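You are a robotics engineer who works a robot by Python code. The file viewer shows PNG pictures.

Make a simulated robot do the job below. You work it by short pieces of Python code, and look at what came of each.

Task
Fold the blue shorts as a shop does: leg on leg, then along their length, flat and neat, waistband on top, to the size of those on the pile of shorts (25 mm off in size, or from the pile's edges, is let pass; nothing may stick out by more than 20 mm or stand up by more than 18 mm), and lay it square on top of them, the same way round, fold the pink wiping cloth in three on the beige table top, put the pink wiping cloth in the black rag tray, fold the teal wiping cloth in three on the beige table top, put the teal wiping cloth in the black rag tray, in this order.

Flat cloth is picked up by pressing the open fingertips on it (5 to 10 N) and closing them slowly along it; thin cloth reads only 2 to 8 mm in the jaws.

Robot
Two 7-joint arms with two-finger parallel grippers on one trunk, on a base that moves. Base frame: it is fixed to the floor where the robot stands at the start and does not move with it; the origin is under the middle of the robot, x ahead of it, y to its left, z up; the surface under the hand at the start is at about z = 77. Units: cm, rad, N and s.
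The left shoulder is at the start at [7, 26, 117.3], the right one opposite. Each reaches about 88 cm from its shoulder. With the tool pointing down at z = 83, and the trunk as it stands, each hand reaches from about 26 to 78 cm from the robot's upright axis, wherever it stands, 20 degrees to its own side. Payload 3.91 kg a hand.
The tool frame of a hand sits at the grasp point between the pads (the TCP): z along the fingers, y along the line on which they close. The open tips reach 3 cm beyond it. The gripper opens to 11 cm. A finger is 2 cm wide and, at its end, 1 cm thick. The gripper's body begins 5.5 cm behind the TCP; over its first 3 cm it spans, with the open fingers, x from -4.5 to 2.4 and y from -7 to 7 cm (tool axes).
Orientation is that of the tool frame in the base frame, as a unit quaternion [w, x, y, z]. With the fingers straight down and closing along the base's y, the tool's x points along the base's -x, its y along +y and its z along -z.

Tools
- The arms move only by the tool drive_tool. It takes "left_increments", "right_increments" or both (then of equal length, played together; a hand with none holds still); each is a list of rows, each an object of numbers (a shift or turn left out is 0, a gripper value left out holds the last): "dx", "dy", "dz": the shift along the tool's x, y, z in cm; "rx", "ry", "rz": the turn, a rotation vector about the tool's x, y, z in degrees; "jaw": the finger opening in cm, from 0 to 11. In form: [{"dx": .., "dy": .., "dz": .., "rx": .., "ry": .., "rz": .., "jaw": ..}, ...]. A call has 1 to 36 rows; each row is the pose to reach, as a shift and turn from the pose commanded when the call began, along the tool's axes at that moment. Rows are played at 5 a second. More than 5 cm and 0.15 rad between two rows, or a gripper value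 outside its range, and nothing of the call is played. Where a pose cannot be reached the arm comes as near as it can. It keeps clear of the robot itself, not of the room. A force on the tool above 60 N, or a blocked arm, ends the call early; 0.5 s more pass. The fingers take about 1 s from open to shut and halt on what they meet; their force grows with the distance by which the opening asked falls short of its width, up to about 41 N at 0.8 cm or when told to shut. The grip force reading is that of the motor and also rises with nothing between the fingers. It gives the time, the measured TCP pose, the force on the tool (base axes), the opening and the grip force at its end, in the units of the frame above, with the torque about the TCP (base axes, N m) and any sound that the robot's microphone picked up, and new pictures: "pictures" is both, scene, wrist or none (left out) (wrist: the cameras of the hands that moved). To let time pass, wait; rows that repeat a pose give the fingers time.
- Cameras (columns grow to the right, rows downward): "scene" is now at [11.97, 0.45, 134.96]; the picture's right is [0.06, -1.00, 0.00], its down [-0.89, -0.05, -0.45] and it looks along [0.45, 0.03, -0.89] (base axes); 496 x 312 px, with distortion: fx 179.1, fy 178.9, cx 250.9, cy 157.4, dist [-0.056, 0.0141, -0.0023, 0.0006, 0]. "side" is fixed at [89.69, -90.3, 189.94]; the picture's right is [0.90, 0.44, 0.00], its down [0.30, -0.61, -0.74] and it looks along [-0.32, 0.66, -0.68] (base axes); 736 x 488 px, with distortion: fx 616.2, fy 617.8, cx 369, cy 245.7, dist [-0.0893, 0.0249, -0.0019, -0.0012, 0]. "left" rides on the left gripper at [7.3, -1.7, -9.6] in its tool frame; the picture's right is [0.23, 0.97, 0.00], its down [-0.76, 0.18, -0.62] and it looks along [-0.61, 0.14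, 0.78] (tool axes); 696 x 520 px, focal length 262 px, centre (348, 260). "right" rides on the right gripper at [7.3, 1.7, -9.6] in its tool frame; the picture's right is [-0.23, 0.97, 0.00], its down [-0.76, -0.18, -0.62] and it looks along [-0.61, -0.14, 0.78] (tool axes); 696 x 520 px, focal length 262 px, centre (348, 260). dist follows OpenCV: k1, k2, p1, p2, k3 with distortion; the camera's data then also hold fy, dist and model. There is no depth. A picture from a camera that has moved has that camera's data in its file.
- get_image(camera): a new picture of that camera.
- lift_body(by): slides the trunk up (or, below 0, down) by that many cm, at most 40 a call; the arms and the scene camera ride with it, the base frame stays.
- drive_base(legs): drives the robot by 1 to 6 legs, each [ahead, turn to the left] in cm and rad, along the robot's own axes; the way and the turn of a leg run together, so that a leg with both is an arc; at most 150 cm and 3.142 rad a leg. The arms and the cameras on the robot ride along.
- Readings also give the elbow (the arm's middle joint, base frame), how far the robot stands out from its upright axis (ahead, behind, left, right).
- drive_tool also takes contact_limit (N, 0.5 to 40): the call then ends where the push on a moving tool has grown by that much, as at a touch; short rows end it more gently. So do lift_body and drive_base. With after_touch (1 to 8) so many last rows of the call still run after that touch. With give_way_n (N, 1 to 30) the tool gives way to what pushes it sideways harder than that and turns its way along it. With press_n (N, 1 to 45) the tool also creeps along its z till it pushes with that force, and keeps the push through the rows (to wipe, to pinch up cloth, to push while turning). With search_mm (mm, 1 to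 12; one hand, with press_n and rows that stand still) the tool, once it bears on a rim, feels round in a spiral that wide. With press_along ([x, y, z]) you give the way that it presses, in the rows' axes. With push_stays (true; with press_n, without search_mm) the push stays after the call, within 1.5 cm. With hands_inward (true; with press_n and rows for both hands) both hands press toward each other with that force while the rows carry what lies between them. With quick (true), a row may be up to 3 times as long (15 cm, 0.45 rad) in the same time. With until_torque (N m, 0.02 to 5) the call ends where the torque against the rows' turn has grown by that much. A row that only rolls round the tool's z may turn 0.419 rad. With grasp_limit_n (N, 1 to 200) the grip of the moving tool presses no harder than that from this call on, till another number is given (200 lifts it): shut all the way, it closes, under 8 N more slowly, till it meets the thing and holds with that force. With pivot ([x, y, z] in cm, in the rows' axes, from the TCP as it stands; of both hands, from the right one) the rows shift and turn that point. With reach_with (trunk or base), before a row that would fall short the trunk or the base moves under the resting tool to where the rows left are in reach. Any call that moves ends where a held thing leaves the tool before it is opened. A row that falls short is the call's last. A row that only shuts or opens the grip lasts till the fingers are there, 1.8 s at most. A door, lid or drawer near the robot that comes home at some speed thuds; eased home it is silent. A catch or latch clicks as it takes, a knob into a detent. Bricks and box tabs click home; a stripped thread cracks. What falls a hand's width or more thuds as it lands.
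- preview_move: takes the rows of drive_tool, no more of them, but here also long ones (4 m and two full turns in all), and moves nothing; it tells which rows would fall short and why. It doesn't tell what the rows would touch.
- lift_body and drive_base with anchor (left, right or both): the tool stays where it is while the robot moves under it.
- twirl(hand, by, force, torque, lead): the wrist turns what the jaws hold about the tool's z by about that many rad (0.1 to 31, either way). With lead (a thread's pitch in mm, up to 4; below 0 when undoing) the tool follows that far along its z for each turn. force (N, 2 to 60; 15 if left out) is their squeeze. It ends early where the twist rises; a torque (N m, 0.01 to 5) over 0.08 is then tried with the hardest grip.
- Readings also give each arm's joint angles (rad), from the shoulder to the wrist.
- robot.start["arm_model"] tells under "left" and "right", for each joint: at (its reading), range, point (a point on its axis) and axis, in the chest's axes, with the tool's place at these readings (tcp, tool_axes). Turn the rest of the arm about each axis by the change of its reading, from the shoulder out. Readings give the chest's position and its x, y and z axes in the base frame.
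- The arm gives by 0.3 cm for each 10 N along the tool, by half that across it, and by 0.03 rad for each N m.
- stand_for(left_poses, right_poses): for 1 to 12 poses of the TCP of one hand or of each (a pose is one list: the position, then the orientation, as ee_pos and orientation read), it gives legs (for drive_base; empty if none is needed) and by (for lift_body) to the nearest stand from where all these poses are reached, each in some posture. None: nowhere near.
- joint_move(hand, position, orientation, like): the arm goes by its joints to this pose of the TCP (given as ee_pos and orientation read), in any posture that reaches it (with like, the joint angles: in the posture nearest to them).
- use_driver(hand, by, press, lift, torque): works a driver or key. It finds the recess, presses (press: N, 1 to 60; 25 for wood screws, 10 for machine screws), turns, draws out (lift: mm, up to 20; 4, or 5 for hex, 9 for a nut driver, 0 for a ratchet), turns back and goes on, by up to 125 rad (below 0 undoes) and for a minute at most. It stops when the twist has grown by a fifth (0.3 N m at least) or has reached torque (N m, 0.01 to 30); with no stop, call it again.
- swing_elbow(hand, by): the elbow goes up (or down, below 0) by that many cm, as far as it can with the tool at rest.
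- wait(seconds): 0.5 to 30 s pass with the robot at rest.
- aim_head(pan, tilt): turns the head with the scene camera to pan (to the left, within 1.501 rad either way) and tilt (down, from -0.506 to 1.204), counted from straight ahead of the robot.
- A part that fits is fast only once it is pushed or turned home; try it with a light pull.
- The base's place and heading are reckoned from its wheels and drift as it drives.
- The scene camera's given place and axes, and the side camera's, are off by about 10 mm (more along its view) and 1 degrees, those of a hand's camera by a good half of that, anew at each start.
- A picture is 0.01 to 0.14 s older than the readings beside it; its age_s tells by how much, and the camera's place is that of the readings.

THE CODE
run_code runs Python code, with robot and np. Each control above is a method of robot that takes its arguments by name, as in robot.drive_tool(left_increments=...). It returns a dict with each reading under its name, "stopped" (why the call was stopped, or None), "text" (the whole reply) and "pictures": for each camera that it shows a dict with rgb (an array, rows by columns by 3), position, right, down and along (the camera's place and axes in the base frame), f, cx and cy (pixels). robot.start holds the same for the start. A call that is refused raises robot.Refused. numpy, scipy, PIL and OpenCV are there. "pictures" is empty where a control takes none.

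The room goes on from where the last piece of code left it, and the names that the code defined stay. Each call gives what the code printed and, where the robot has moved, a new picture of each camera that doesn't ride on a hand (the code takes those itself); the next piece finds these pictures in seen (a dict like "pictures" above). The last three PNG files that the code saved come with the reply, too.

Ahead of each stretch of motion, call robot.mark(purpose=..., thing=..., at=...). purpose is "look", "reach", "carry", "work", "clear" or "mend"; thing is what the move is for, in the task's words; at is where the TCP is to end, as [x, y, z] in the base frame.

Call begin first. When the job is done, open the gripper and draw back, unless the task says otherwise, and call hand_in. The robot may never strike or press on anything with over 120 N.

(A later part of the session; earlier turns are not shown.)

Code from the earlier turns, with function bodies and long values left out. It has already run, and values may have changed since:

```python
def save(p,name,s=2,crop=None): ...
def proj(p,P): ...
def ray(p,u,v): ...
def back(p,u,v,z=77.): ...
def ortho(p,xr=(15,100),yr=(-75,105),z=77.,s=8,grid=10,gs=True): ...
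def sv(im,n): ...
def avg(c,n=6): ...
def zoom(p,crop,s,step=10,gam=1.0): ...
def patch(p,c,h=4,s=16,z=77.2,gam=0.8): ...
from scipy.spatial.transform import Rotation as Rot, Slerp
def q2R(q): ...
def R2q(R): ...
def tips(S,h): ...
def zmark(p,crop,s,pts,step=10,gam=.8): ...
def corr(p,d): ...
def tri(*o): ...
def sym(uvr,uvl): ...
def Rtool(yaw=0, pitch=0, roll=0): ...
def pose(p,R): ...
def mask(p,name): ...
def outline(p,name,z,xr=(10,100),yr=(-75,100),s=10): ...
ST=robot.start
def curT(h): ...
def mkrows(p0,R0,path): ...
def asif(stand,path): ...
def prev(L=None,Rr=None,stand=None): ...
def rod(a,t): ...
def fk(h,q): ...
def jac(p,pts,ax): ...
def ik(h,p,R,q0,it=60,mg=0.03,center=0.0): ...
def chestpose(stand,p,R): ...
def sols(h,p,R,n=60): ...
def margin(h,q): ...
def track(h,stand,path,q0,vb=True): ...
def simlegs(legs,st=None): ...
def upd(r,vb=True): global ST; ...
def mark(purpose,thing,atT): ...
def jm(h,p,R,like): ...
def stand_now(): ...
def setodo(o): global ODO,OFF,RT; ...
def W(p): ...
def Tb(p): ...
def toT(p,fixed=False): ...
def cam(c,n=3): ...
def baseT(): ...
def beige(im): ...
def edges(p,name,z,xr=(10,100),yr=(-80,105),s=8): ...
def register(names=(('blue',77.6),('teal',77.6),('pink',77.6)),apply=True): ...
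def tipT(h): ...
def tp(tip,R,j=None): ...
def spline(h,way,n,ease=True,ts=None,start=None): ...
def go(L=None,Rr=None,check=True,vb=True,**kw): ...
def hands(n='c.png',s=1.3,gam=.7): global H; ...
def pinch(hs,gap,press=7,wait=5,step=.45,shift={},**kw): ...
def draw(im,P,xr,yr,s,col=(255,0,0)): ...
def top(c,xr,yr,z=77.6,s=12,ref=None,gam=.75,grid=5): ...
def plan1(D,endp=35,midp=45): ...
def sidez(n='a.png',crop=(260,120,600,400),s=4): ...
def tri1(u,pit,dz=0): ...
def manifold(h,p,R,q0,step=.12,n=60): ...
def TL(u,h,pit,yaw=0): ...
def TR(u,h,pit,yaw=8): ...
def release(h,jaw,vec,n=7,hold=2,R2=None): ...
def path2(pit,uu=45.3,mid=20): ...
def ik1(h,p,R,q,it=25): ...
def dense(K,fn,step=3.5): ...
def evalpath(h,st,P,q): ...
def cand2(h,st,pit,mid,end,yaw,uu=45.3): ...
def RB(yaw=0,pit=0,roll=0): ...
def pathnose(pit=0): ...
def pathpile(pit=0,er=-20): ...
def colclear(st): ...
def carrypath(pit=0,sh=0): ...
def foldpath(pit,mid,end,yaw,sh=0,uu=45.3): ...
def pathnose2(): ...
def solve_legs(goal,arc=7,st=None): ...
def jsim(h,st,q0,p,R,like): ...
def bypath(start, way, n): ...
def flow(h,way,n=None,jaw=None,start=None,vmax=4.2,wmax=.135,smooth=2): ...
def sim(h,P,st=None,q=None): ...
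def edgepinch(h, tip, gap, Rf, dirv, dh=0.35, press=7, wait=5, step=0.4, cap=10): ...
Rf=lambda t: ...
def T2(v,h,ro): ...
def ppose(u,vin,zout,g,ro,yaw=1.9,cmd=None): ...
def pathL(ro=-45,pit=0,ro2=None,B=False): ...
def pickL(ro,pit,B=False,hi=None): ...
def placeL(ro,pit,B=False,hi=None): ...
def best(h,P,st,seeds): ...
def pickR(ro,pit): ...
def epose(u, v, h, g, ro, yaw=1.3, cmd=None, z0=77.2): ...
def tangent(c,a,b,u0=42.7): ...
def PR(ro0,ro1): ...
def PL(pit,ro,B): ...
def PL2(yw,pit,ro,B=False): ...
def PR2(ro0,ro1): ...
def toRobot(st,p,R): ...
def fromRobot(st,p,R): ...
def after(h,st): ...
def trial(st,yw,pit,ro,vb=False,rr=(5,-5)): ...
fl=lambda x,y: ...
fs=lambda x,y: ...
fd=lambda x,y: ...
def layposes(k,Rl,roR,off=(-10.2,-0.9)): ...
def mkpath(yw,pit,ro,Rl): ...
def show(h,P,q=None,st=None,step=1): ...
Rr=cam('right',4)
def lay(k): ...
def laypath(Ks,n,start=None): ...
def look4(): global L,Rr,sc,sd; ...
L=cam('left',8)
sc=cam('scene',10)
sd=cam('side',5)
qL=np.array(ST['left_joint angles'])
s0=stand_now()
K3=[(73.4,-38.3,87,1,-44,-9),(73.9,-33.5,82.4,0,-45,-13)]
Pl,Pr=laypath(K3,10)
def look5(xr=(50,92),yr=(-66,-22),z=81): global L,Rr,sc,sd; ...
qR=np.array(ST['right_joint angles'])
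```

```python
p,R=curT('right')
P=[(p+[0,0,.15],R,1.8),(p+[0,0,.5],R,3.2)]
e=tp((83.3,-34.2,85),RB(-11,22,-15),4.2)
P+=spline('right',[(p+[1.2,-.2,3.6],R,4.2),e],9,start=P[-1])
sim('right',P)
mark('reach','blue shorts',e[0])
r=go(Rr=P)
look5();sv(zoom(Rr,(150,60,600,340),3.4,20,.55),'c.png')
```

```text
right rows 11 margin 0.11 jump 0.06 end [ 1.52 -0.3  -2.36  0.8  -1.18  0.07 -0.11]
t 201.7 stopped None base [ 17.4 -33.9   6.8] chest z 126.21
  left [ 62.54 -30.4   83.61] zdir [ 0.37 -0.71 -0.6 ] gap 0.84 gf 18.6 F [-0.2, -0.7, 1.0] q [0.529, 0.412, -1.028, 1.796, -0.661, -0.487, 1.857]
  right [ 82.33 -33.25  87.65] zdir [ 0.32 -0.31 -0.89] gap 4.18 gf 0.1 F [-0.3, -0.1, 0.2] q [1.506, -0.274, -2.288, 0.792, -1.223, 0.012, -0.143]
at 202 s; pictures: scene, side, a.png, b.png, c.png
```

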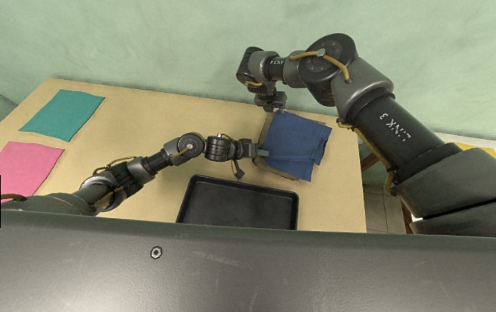

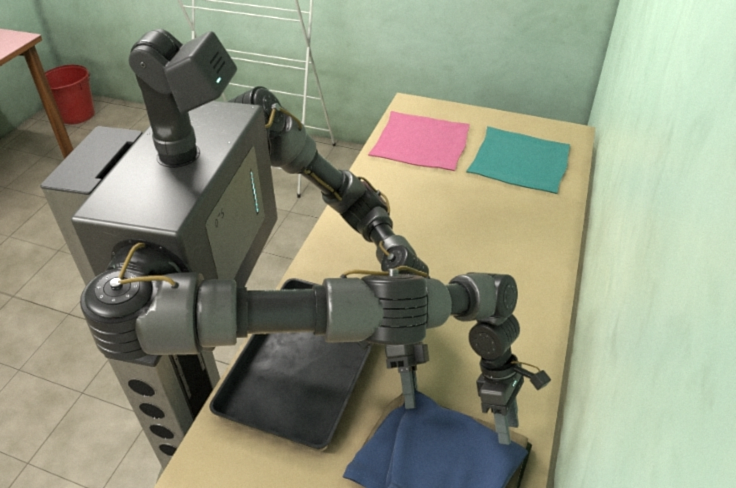

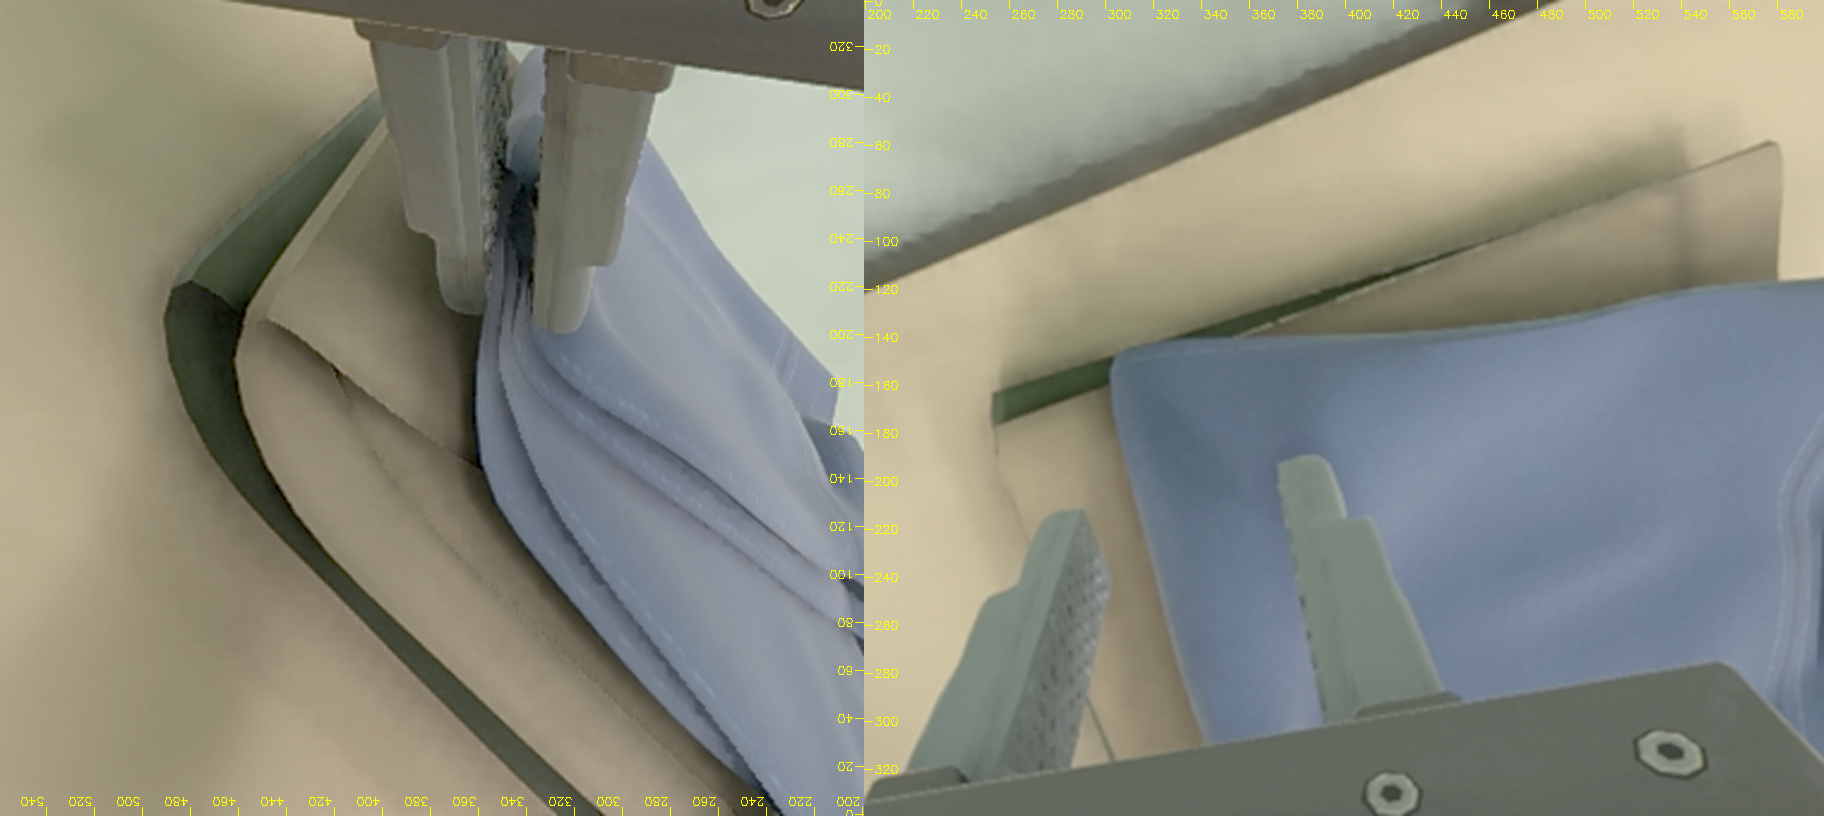

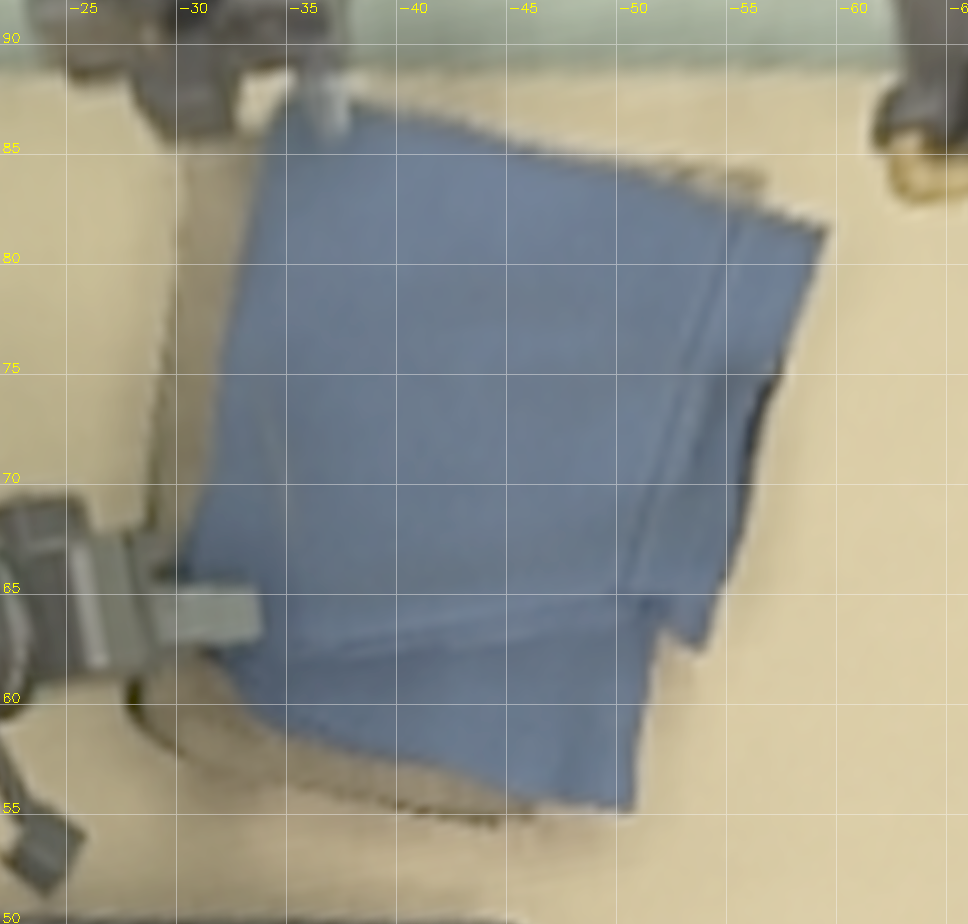

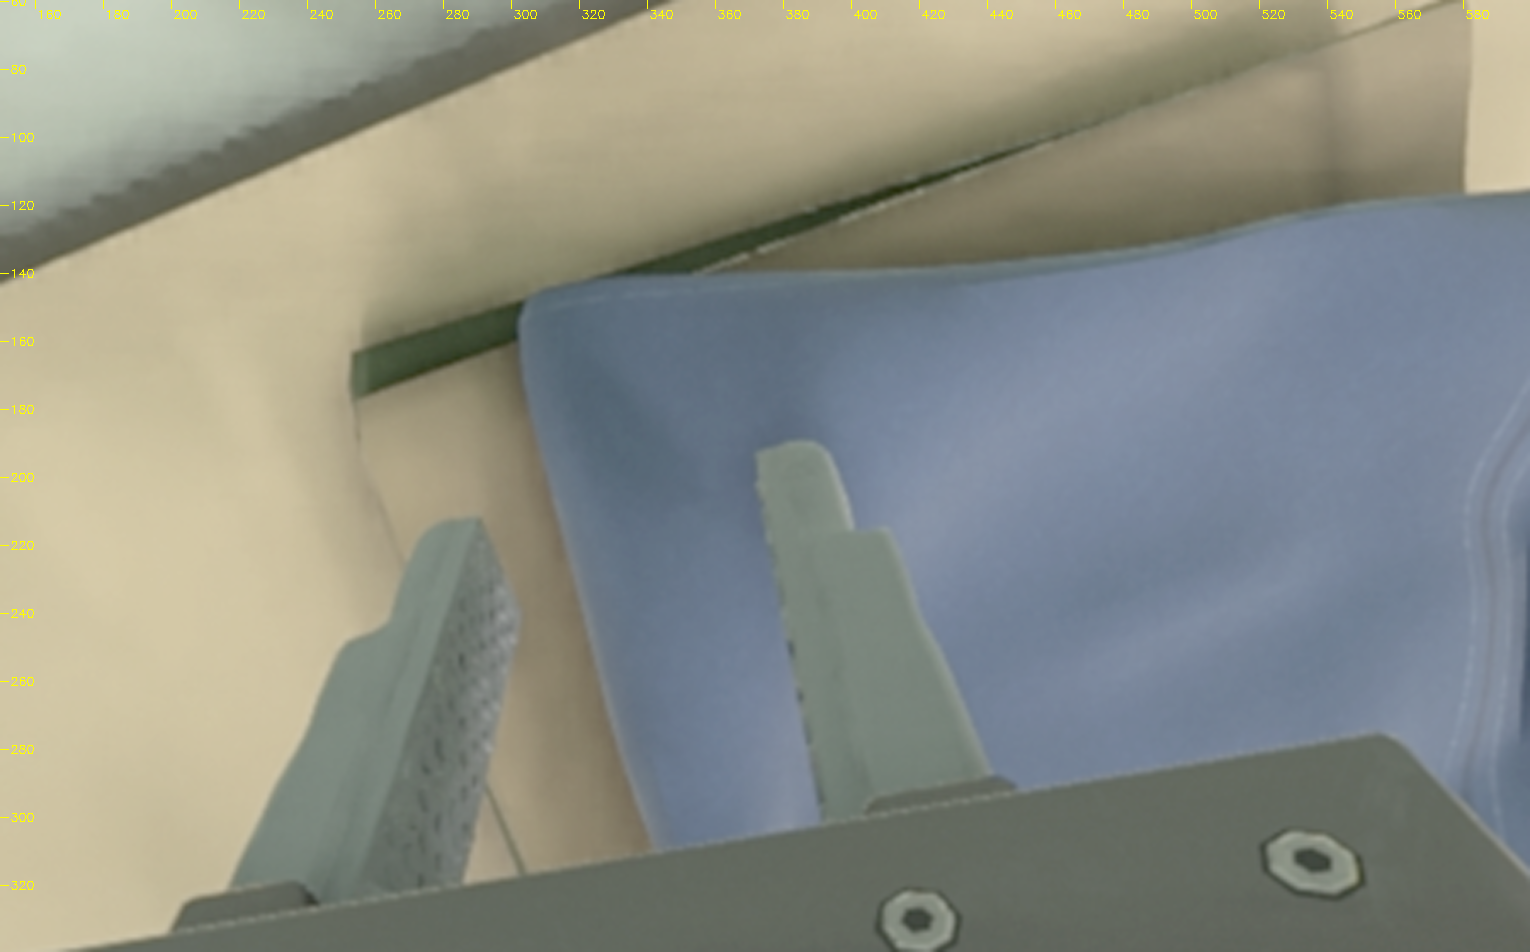

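```python
sv(np.hstack([top(Rr,(68,92),(-62,-26),79.9,24,gam=.6),top(Rr,(68,92),(-62,-26),82,24,gam=.6)]),'a.png')
f=lambda x,y:(200+(x-864)/2.4-.5,y/2.4-.5)
print('far nose',tri((Rr,(304,152)),(sd,(527,450))),tri((Rr,(304,152)),(sc,tuple(proj(sc,np.array([87.5,-35,81]))))))
print(Rr['position'])
print('pile corner',tri((Rr,(254,177)),(sd,(526.5,437))),'pile band corner',tri((Rr,(579,59)),(sc,tuple(proj(sc,np.array([84.2,-56.8,81]))))))
print([back(Rr,310,200,z).round(1) for z in(80.5,81,81.5)],[back(Rr,330,270,z).round(1) for z in(80.5,81,81.5)])
print([proj(Rr,np.array([81.6,-59.5,81])+d*(sc['position']-np.array([81.6,-59.5,81]))/62) for d in(0,1,2,3)])
sv(zoom(Rr,(450,20,696,300),4,20,.55),'b.png')
```

```text
far nose (array([ 87.62, -34.47,  81.7 ]), [0.18, 0.18]) (array([ 87.55, -34.77,  80.92]), [0.23, 0.23])
[ 85.26 -32.97  99.28]
pile corner (array([ 87.39, -30.92,  80.52]), [0.04, 0.04]) pile band corner (array([ 85.77, -57.51,  79.19]), [0.01, 0.01])
[array([ 84.6, -33.6,  80.5]), array([ 84.6, -33.6,  81. ]), array([ 84.7, -33.6,  81.5])] [array([ 79.4, -32.7,  80.5]), array([ 79.6, -32.7,  81. ]), array([ 79.7, -32.7,  81.5])]
[array([632.26,  96.61]), array([645.02, 105.88]), array([658.81, 115.91]), array([673.76, 126.79])]
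at 202 s; pictures: a.png, b.png
```

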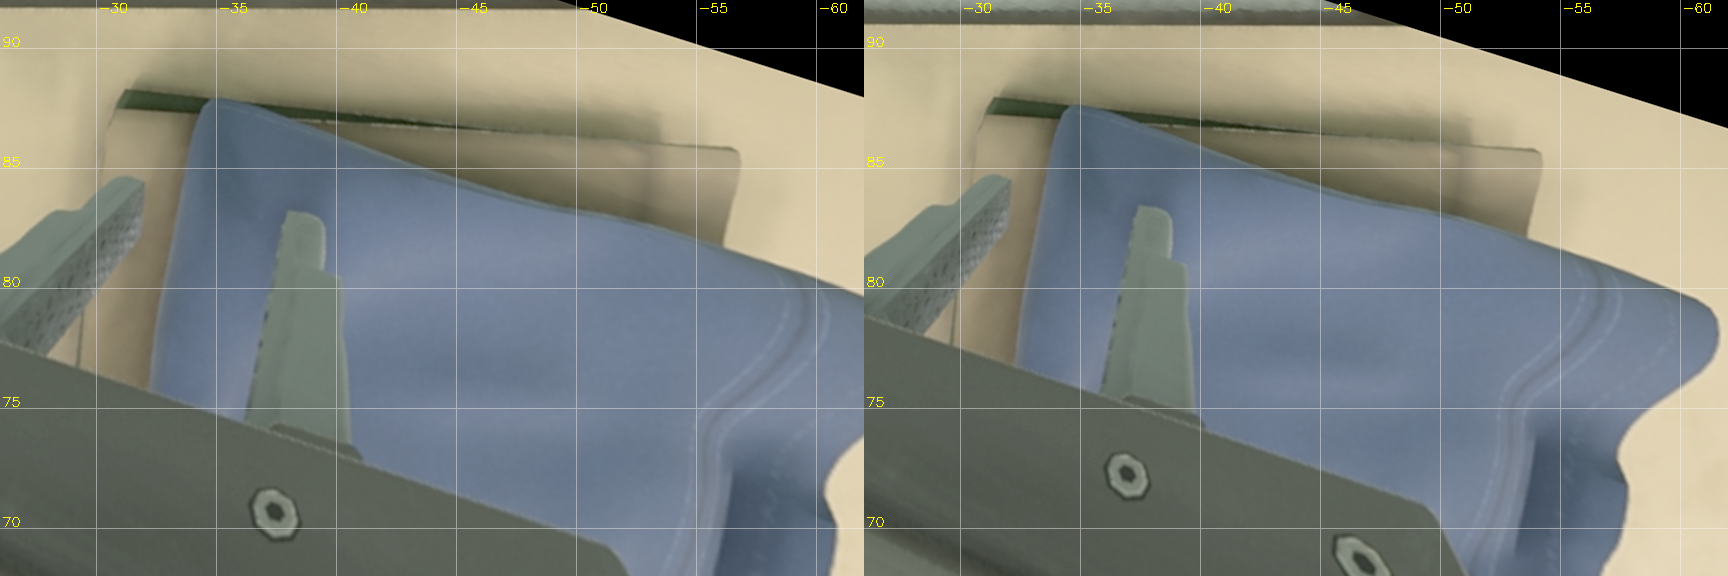

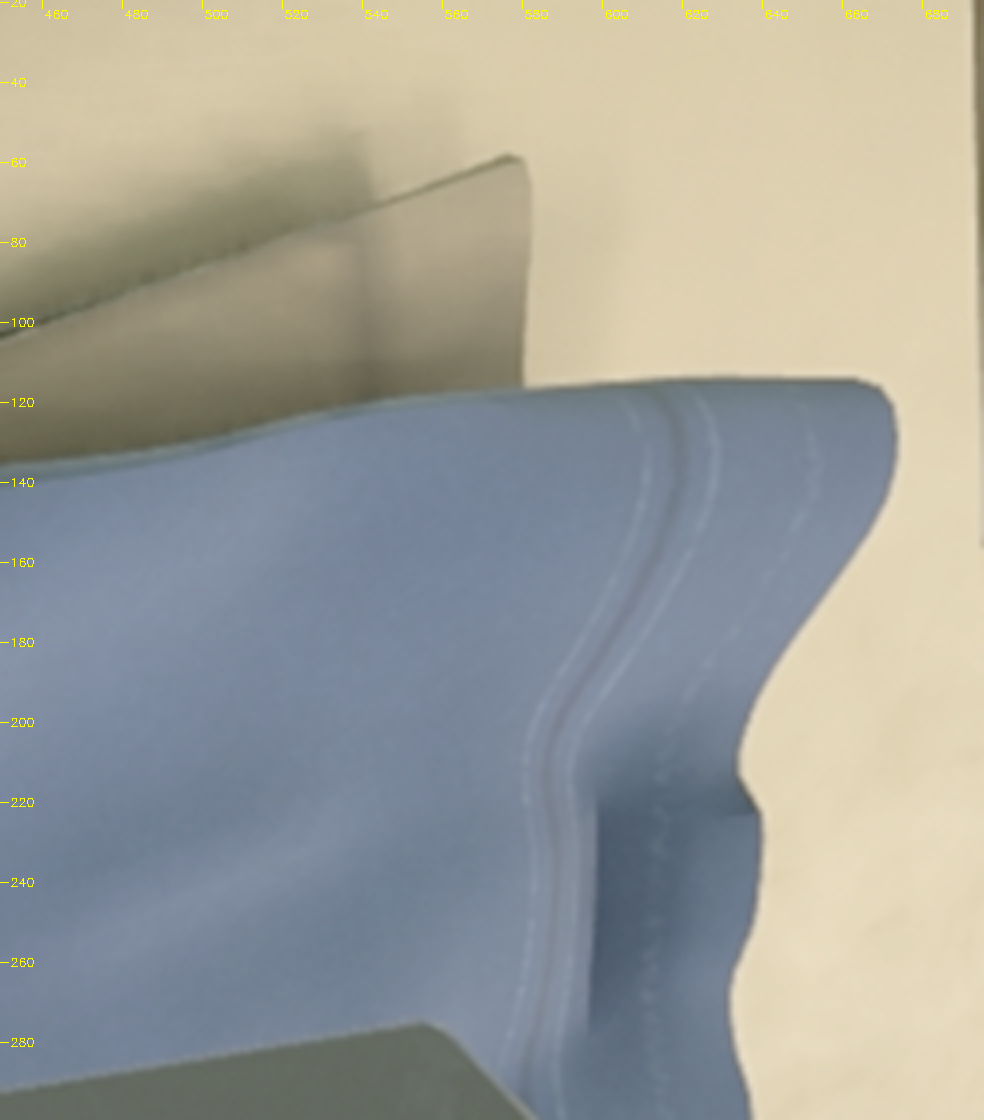

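```python
def epose2(u,v,z,g,R,cmd=None):
    # pad-side tip edge (middle) of the finger on the tool's -y side at (u,v,z)
    return (np.array([u,v,z])-R@np.array([0,-g/2,3]),R,g if cmd is None else cmd)
Rf=RB(-10,22,-16);yv=Rf[:,1];print(yv)
lowoff=min((Rf@np.array([x,y,0]))[2] for x in(-1,1) for y in(0,-1));print('lowest corner below edge',lowoff)
P=spline('right',[epose2(84.2,-32.75,82.2,4.0,Rf)],3)+[epose2(84.2,-32.85,z,4.0,Rf) for z in(81.6,81.1,80.7,80.3,79.9)]
mark('reach','blue shorts',P[-1][0])
r=go(Rr=P,contact_limit=4)
p,R=curT('right');print('outer edge',p+R@np.array([0,-2,3]),'inner',p+R@np.array([0,2,3]))
Rr=cam('right',3);sv(zoom(Rr,(150,60,600,340),3.4,20,.55),'c.png')
```

```text
[-0.17 -0.95  0.28]
lowest corner below edge -0.6357323251136551
t 204.2 stopped stopped in row 8 (right hand): the force on the tool changed by as much as was asked; the commanded pose now lies on the row's line, as far along as the tool got base [ 17.4 -33.9   6.8] chest z 126.27
  left [ 62.51 -30.4   83.6 ] zdir [ 0.37 -0.71 -0.6 ] gap 0.82 gf 18.7 F [0.3, -1.1, 0.9] q [0.527, 0.412, -1.03, 1.794, -0.66, -0.487, 1.855]
  right [ 82.89 -33.74  83.97] zdir [ 0.33 -0.32 -0.89] gap 4.18 gf 0.0 F [-0.1, 0.0, 0.8] q [1.367, -0.288, -2.182, 0.572, -1.23, -0.117, -0.339]
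outer edge [ 84.22 -32.8   80.75] inner [ 83.54 -36.58  81.85]
at 204 s; pictures: scene, side, c.png
```

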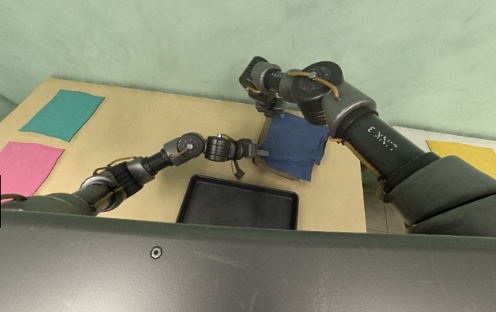

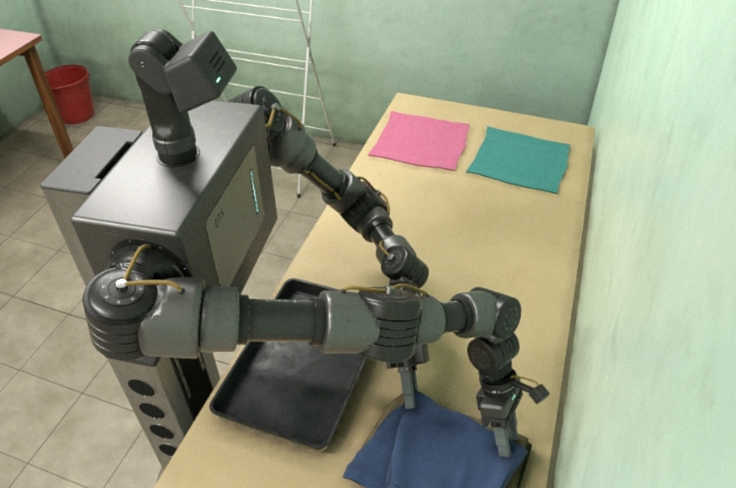

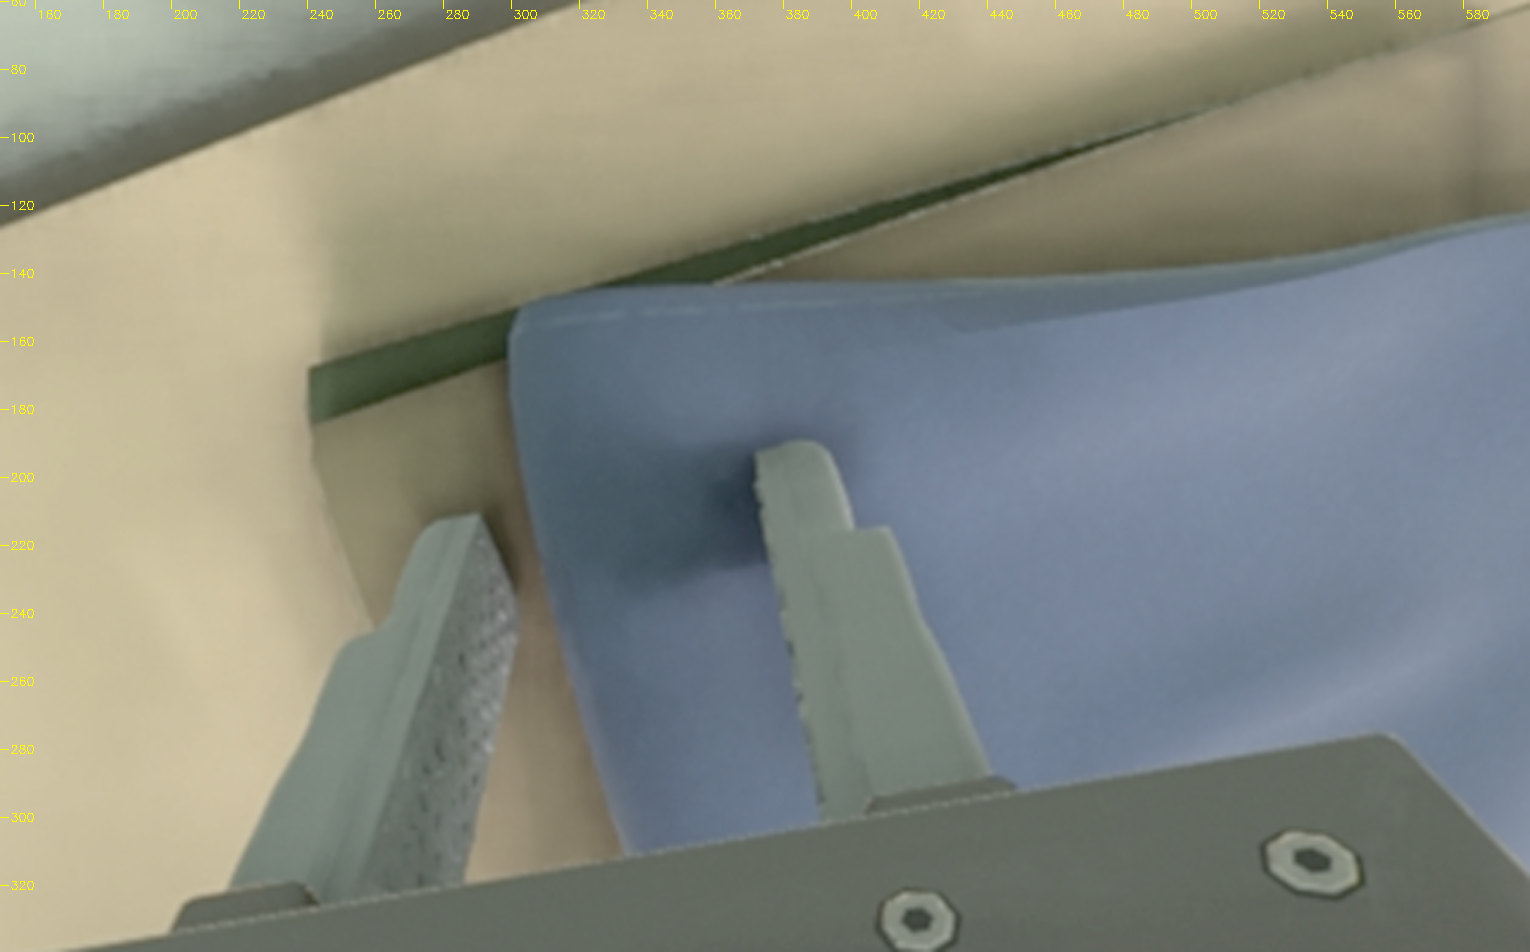

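```python
p,R=curT('right');inner=p+R@np.array([0,2.09,3])
def scoop(g,z,cmd=None):
    e=inner-g*R[:,1];return epose2(e[0],e[1],z,g,R,cmd)
P=[scoop(g,z) for g,z in((3.7,80.8),(3.2,80.8),(2.7,80.82),(2.2,80.88),(1.7,80.98),(1.2,81.1))]+[scoop(.9,81.2,j) for j in(.6,0,0,0)]
mark('reach','blue shorts',P[-1][0])
r=go(Rr=P)
Rr=cam('right',3);sv(zoom(Rr,(150,60,600,340),3.4,20,.55),'c.png');print(tipT('right'),tipT('left'))
```

```text
t 206.2 stopped None base [ 17.4 -33.9   6.8] chest z 126.28
  left [ 62.47 -30.37  83.63] zdir [ 0.37 -0.71 -0.6 ] gap 0.84 gf 18.1 F [0.5, -1.0, 1.1] q [0.527, 0.41, -1.03, 1.792, -0.66, -0.487, 1.854]
  right [ 82.72 -35.11  84.45] zdir [ 0.33 -0.31 -0.89] gap 0.78 gf 38.1 F [1.4, 3.3, 10.5] q [1.4, -0.216, -2.149, 0.714, -1.237, -0.168, -0.29]
[ 83.72 -36.05  81.78] [ 63.58 -32.51  81.84]
at 206 s; pictures: scene, side, c.png
```

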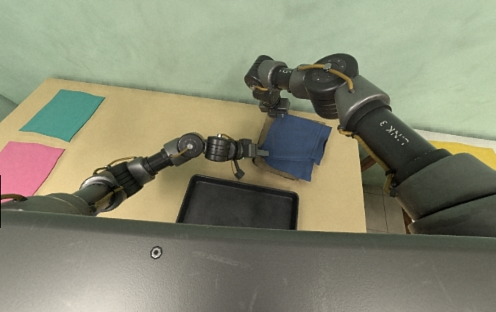

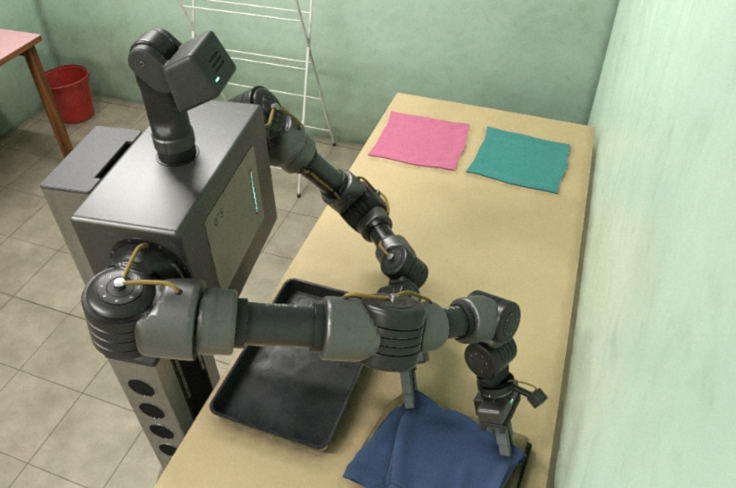

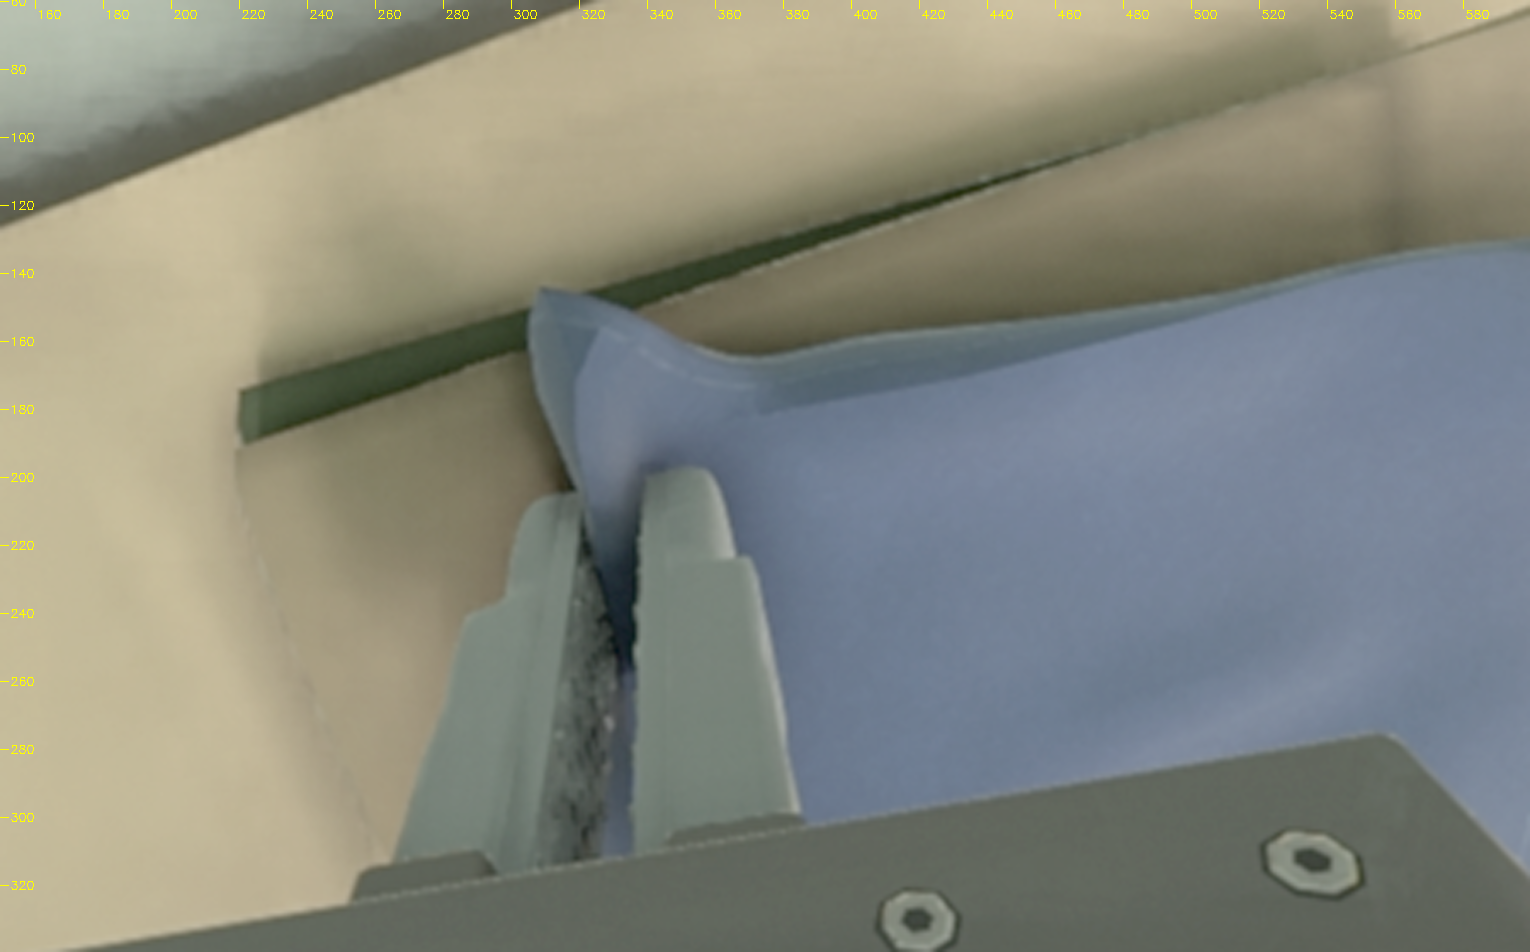

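```python
tR=tipT('right');tL=tipT('left');RLc=curT('left')[1];Rz=lambda a:Rot.from_euler('z',a,degrees=True).as_matrix()
Pr=spline('right',[tp(tR+[0,.4,.7],Rf,0),tp((83.6,-32.3,82.5),RB(-3,24,-13),0)],9)
Pl=spline('left',[tp(tL+[-.03,.05,0],RLc,0),tp((63.1,-32.0,81.9),Rz(7)@RLc,0)],9,ts=[0,.2,1])
Pr=[(p,R,0) for p,R,_ in Pr];Pl=[(p,R,0) for p,R,_ in Pl]
sim('right',Pr);sim('left',Pl)
mark('work','blue shorts',Pr[-1][0])
r=go(Pl,Pr)
look5();sv(top(Rr,(68,92),(-62,-26),82,30,gam=.6),'c.png')
```

```text
right rows 9 margin 0.14 jump 0.04 end [ 1.43 -0.23 -2.14  0.8  -1.17 -0.21 -0.31]
left rows 9 margin 0.64 jump 0.03 end [ 0.45  0.42 -1.02  1.87 -0.56 -0.61  1.86]
t 208.4 stopped None base [ 17.4 -33.9   6.8] chest z 126.27
  left [ 61.79 -30.06  83.69] zdir [ 0.45 -0.66 -0.6 ] gap 0.82 gf 18.1 F [0.1, -0.8, 0.9] q [0.456, 0.415, -1.016, 1.866, -0.559, -0.614, 1.852]
  right [ 82.27 -31.87  84.76] zdir [ 0.39 -0.23 -0.89] gap 0.74 gf 37.4 F [-0.4, -2.0, 1.3] q [1.421, -0.215, -2.131, 0.815, -1.178, -0.218, -0.305]
at 209 s; pictures: scene, side, a.png, b.png, c.png
```

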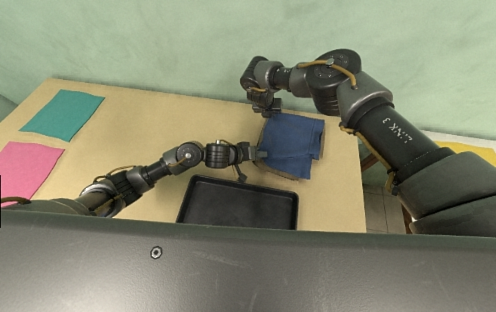

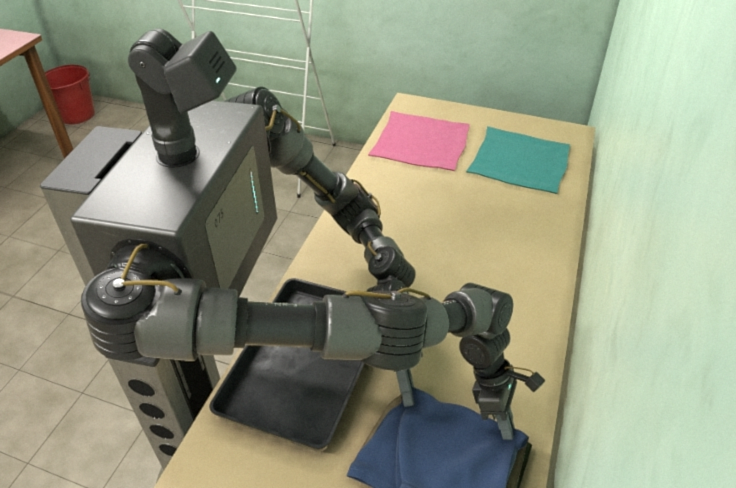

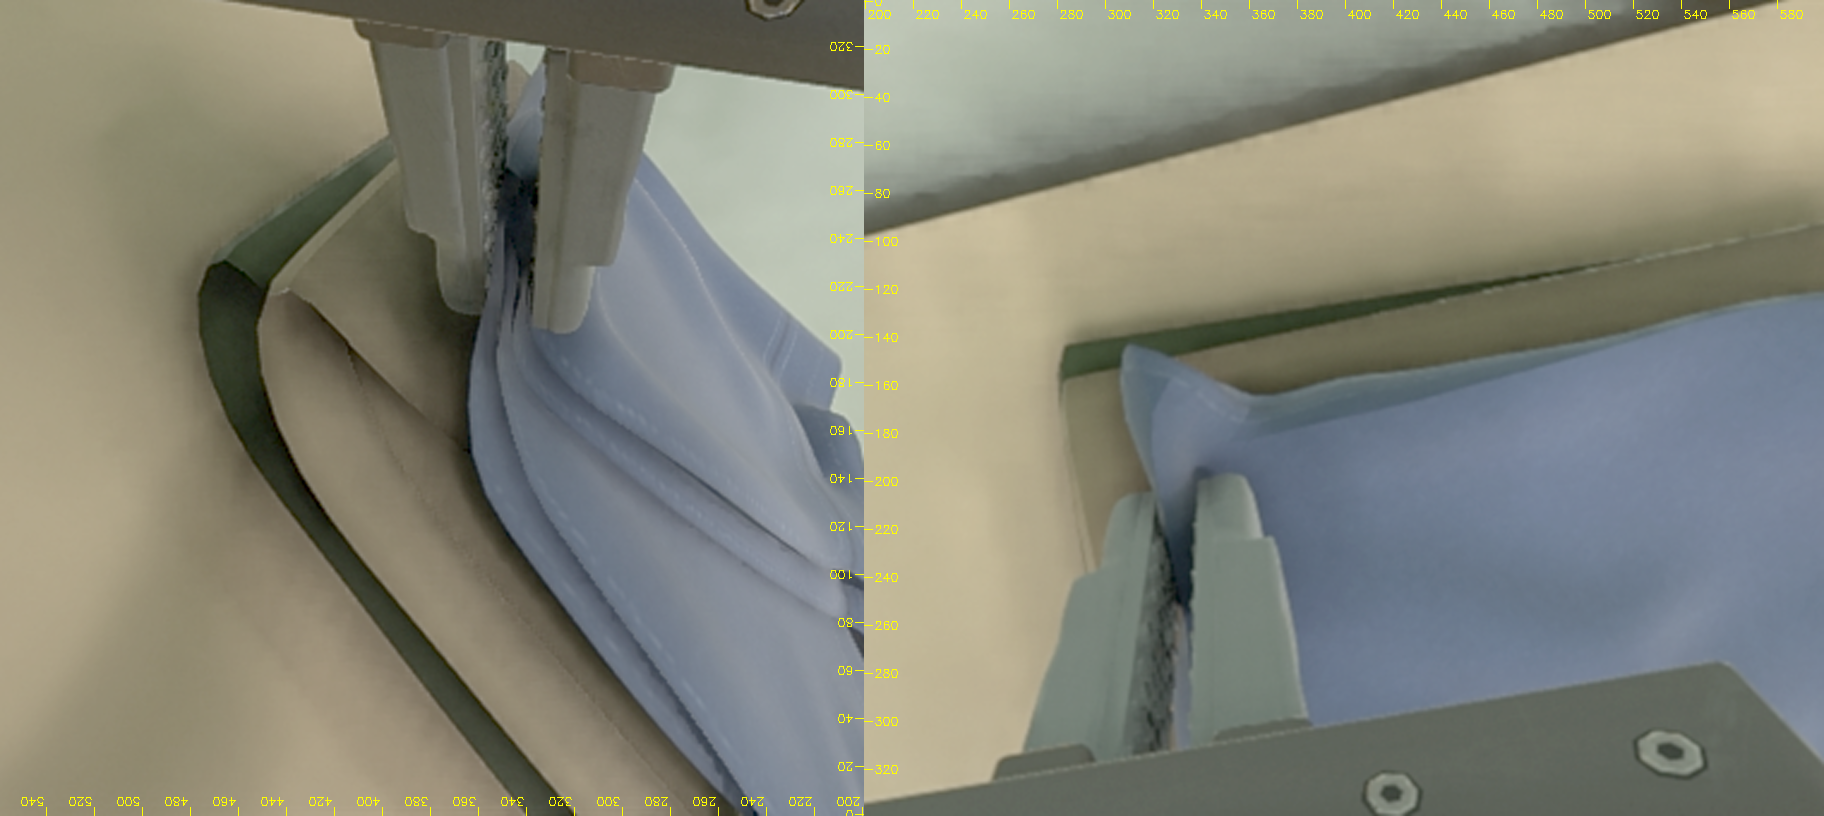

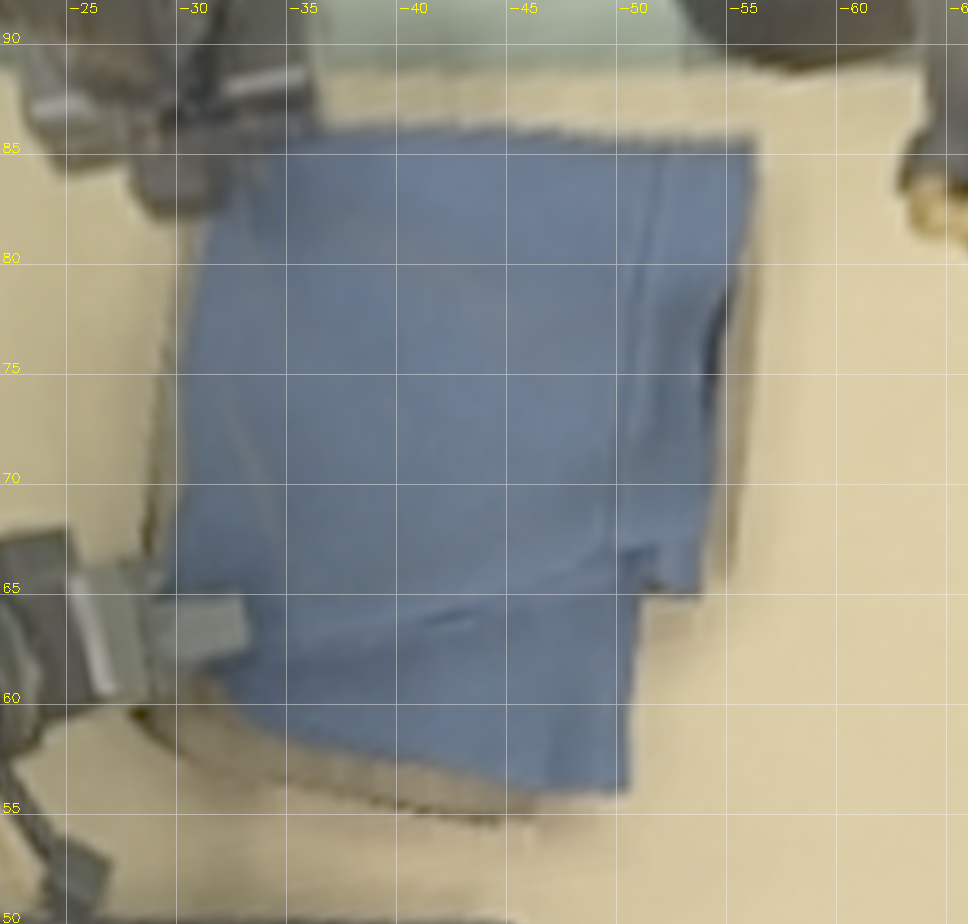

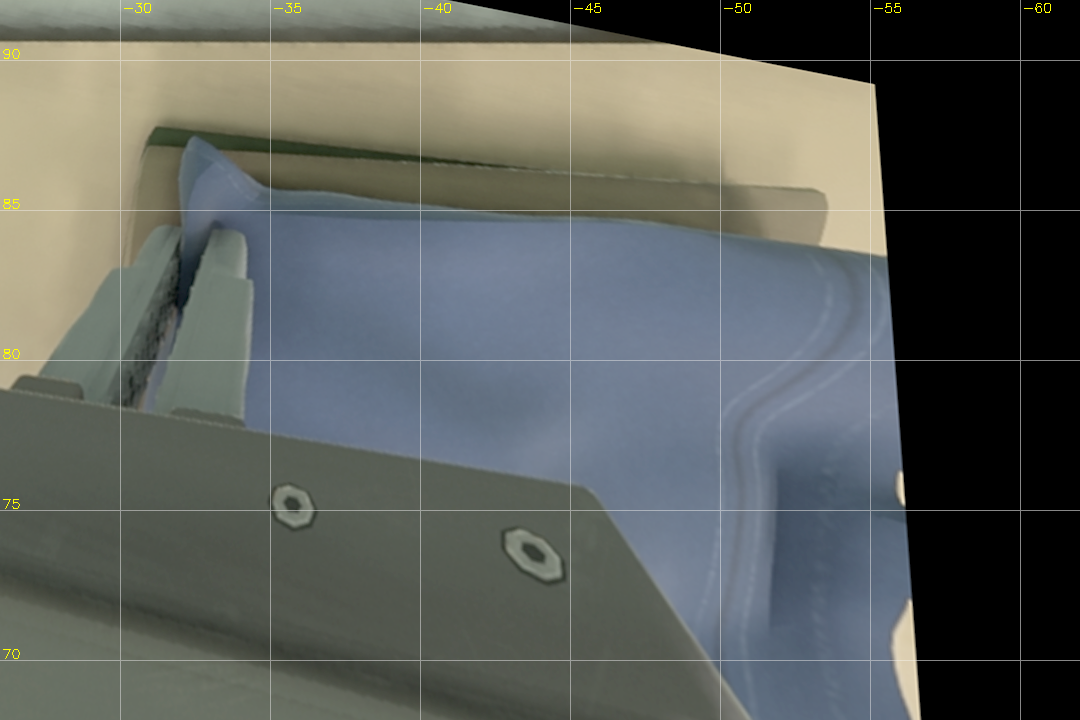

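```python
pl,Rl_=curT('left');pr,Rr_=curT('right')
Pl=[(pl+[0,0,.2],Rl_,1.8),(pl+[0,.3,.6],Rl_,2.8)]
Pr=[(pr+[0,0,.2],Rr_,1.8),(pr+[0,.2,.6],Rr_,3.0)]
el=tp((61.5,-28.5,87),Rtool(-8,30,-35),4);er=tp((83,-38,89),RB(-5,15,-3),4)
Pl+=spline('left',[(pl-3.0*Rl_[:,2]+[0,.8,.3],Rl_,3.5),el],8,start=Pl[-1])
Pr+=spline('right',[(pr+[-.5,0,4],Rr_,3.5),er],8,start=Pr[-1])
sim('right',Pr);sim('left',Pl)
mark('clear','blue shorts',er[0])
r=go(Pl,Pr)
look5();sv(top(Rr,(62,92),(-62,-26),82,30,gam=.6),'c.png')
```

```text
right rows 10 margin 0.17 jump 0.08 end [ 1.57  0.1  -1.95  1.19 -1.21 -0.13 -0.26]
left rows 10 margin 0.43 jump 0.1 end [ 0.66  0.48 -1.04  2.08 -0.96 -0.78  2.29]
t 211.5 stopped None base [ 17.4 -33.9   6.8] chest z 126.27
  left [ 60.26 -26.82  89.1 ] zdir [ 0.43 -0.56 -0.71] gap 4.03 gf 0.0 F [0.2, -0.3, 0.3] q [0.654, 0.468, -1.04, 2.08, -0.967, -0.782, 2.285]
  right [ 82.36 -37.77  91.88] zdir [ 0.25 -0.07 -0.96] gap 3.91 gf 0.2 F [-0.3, 0.2, 0.4] q [1.571, 0.113, -1.934, 1.201, -1.213, -0.136, -0.265]
at 212 s; pictures: scene, side, a.png, b.png, c.png
```

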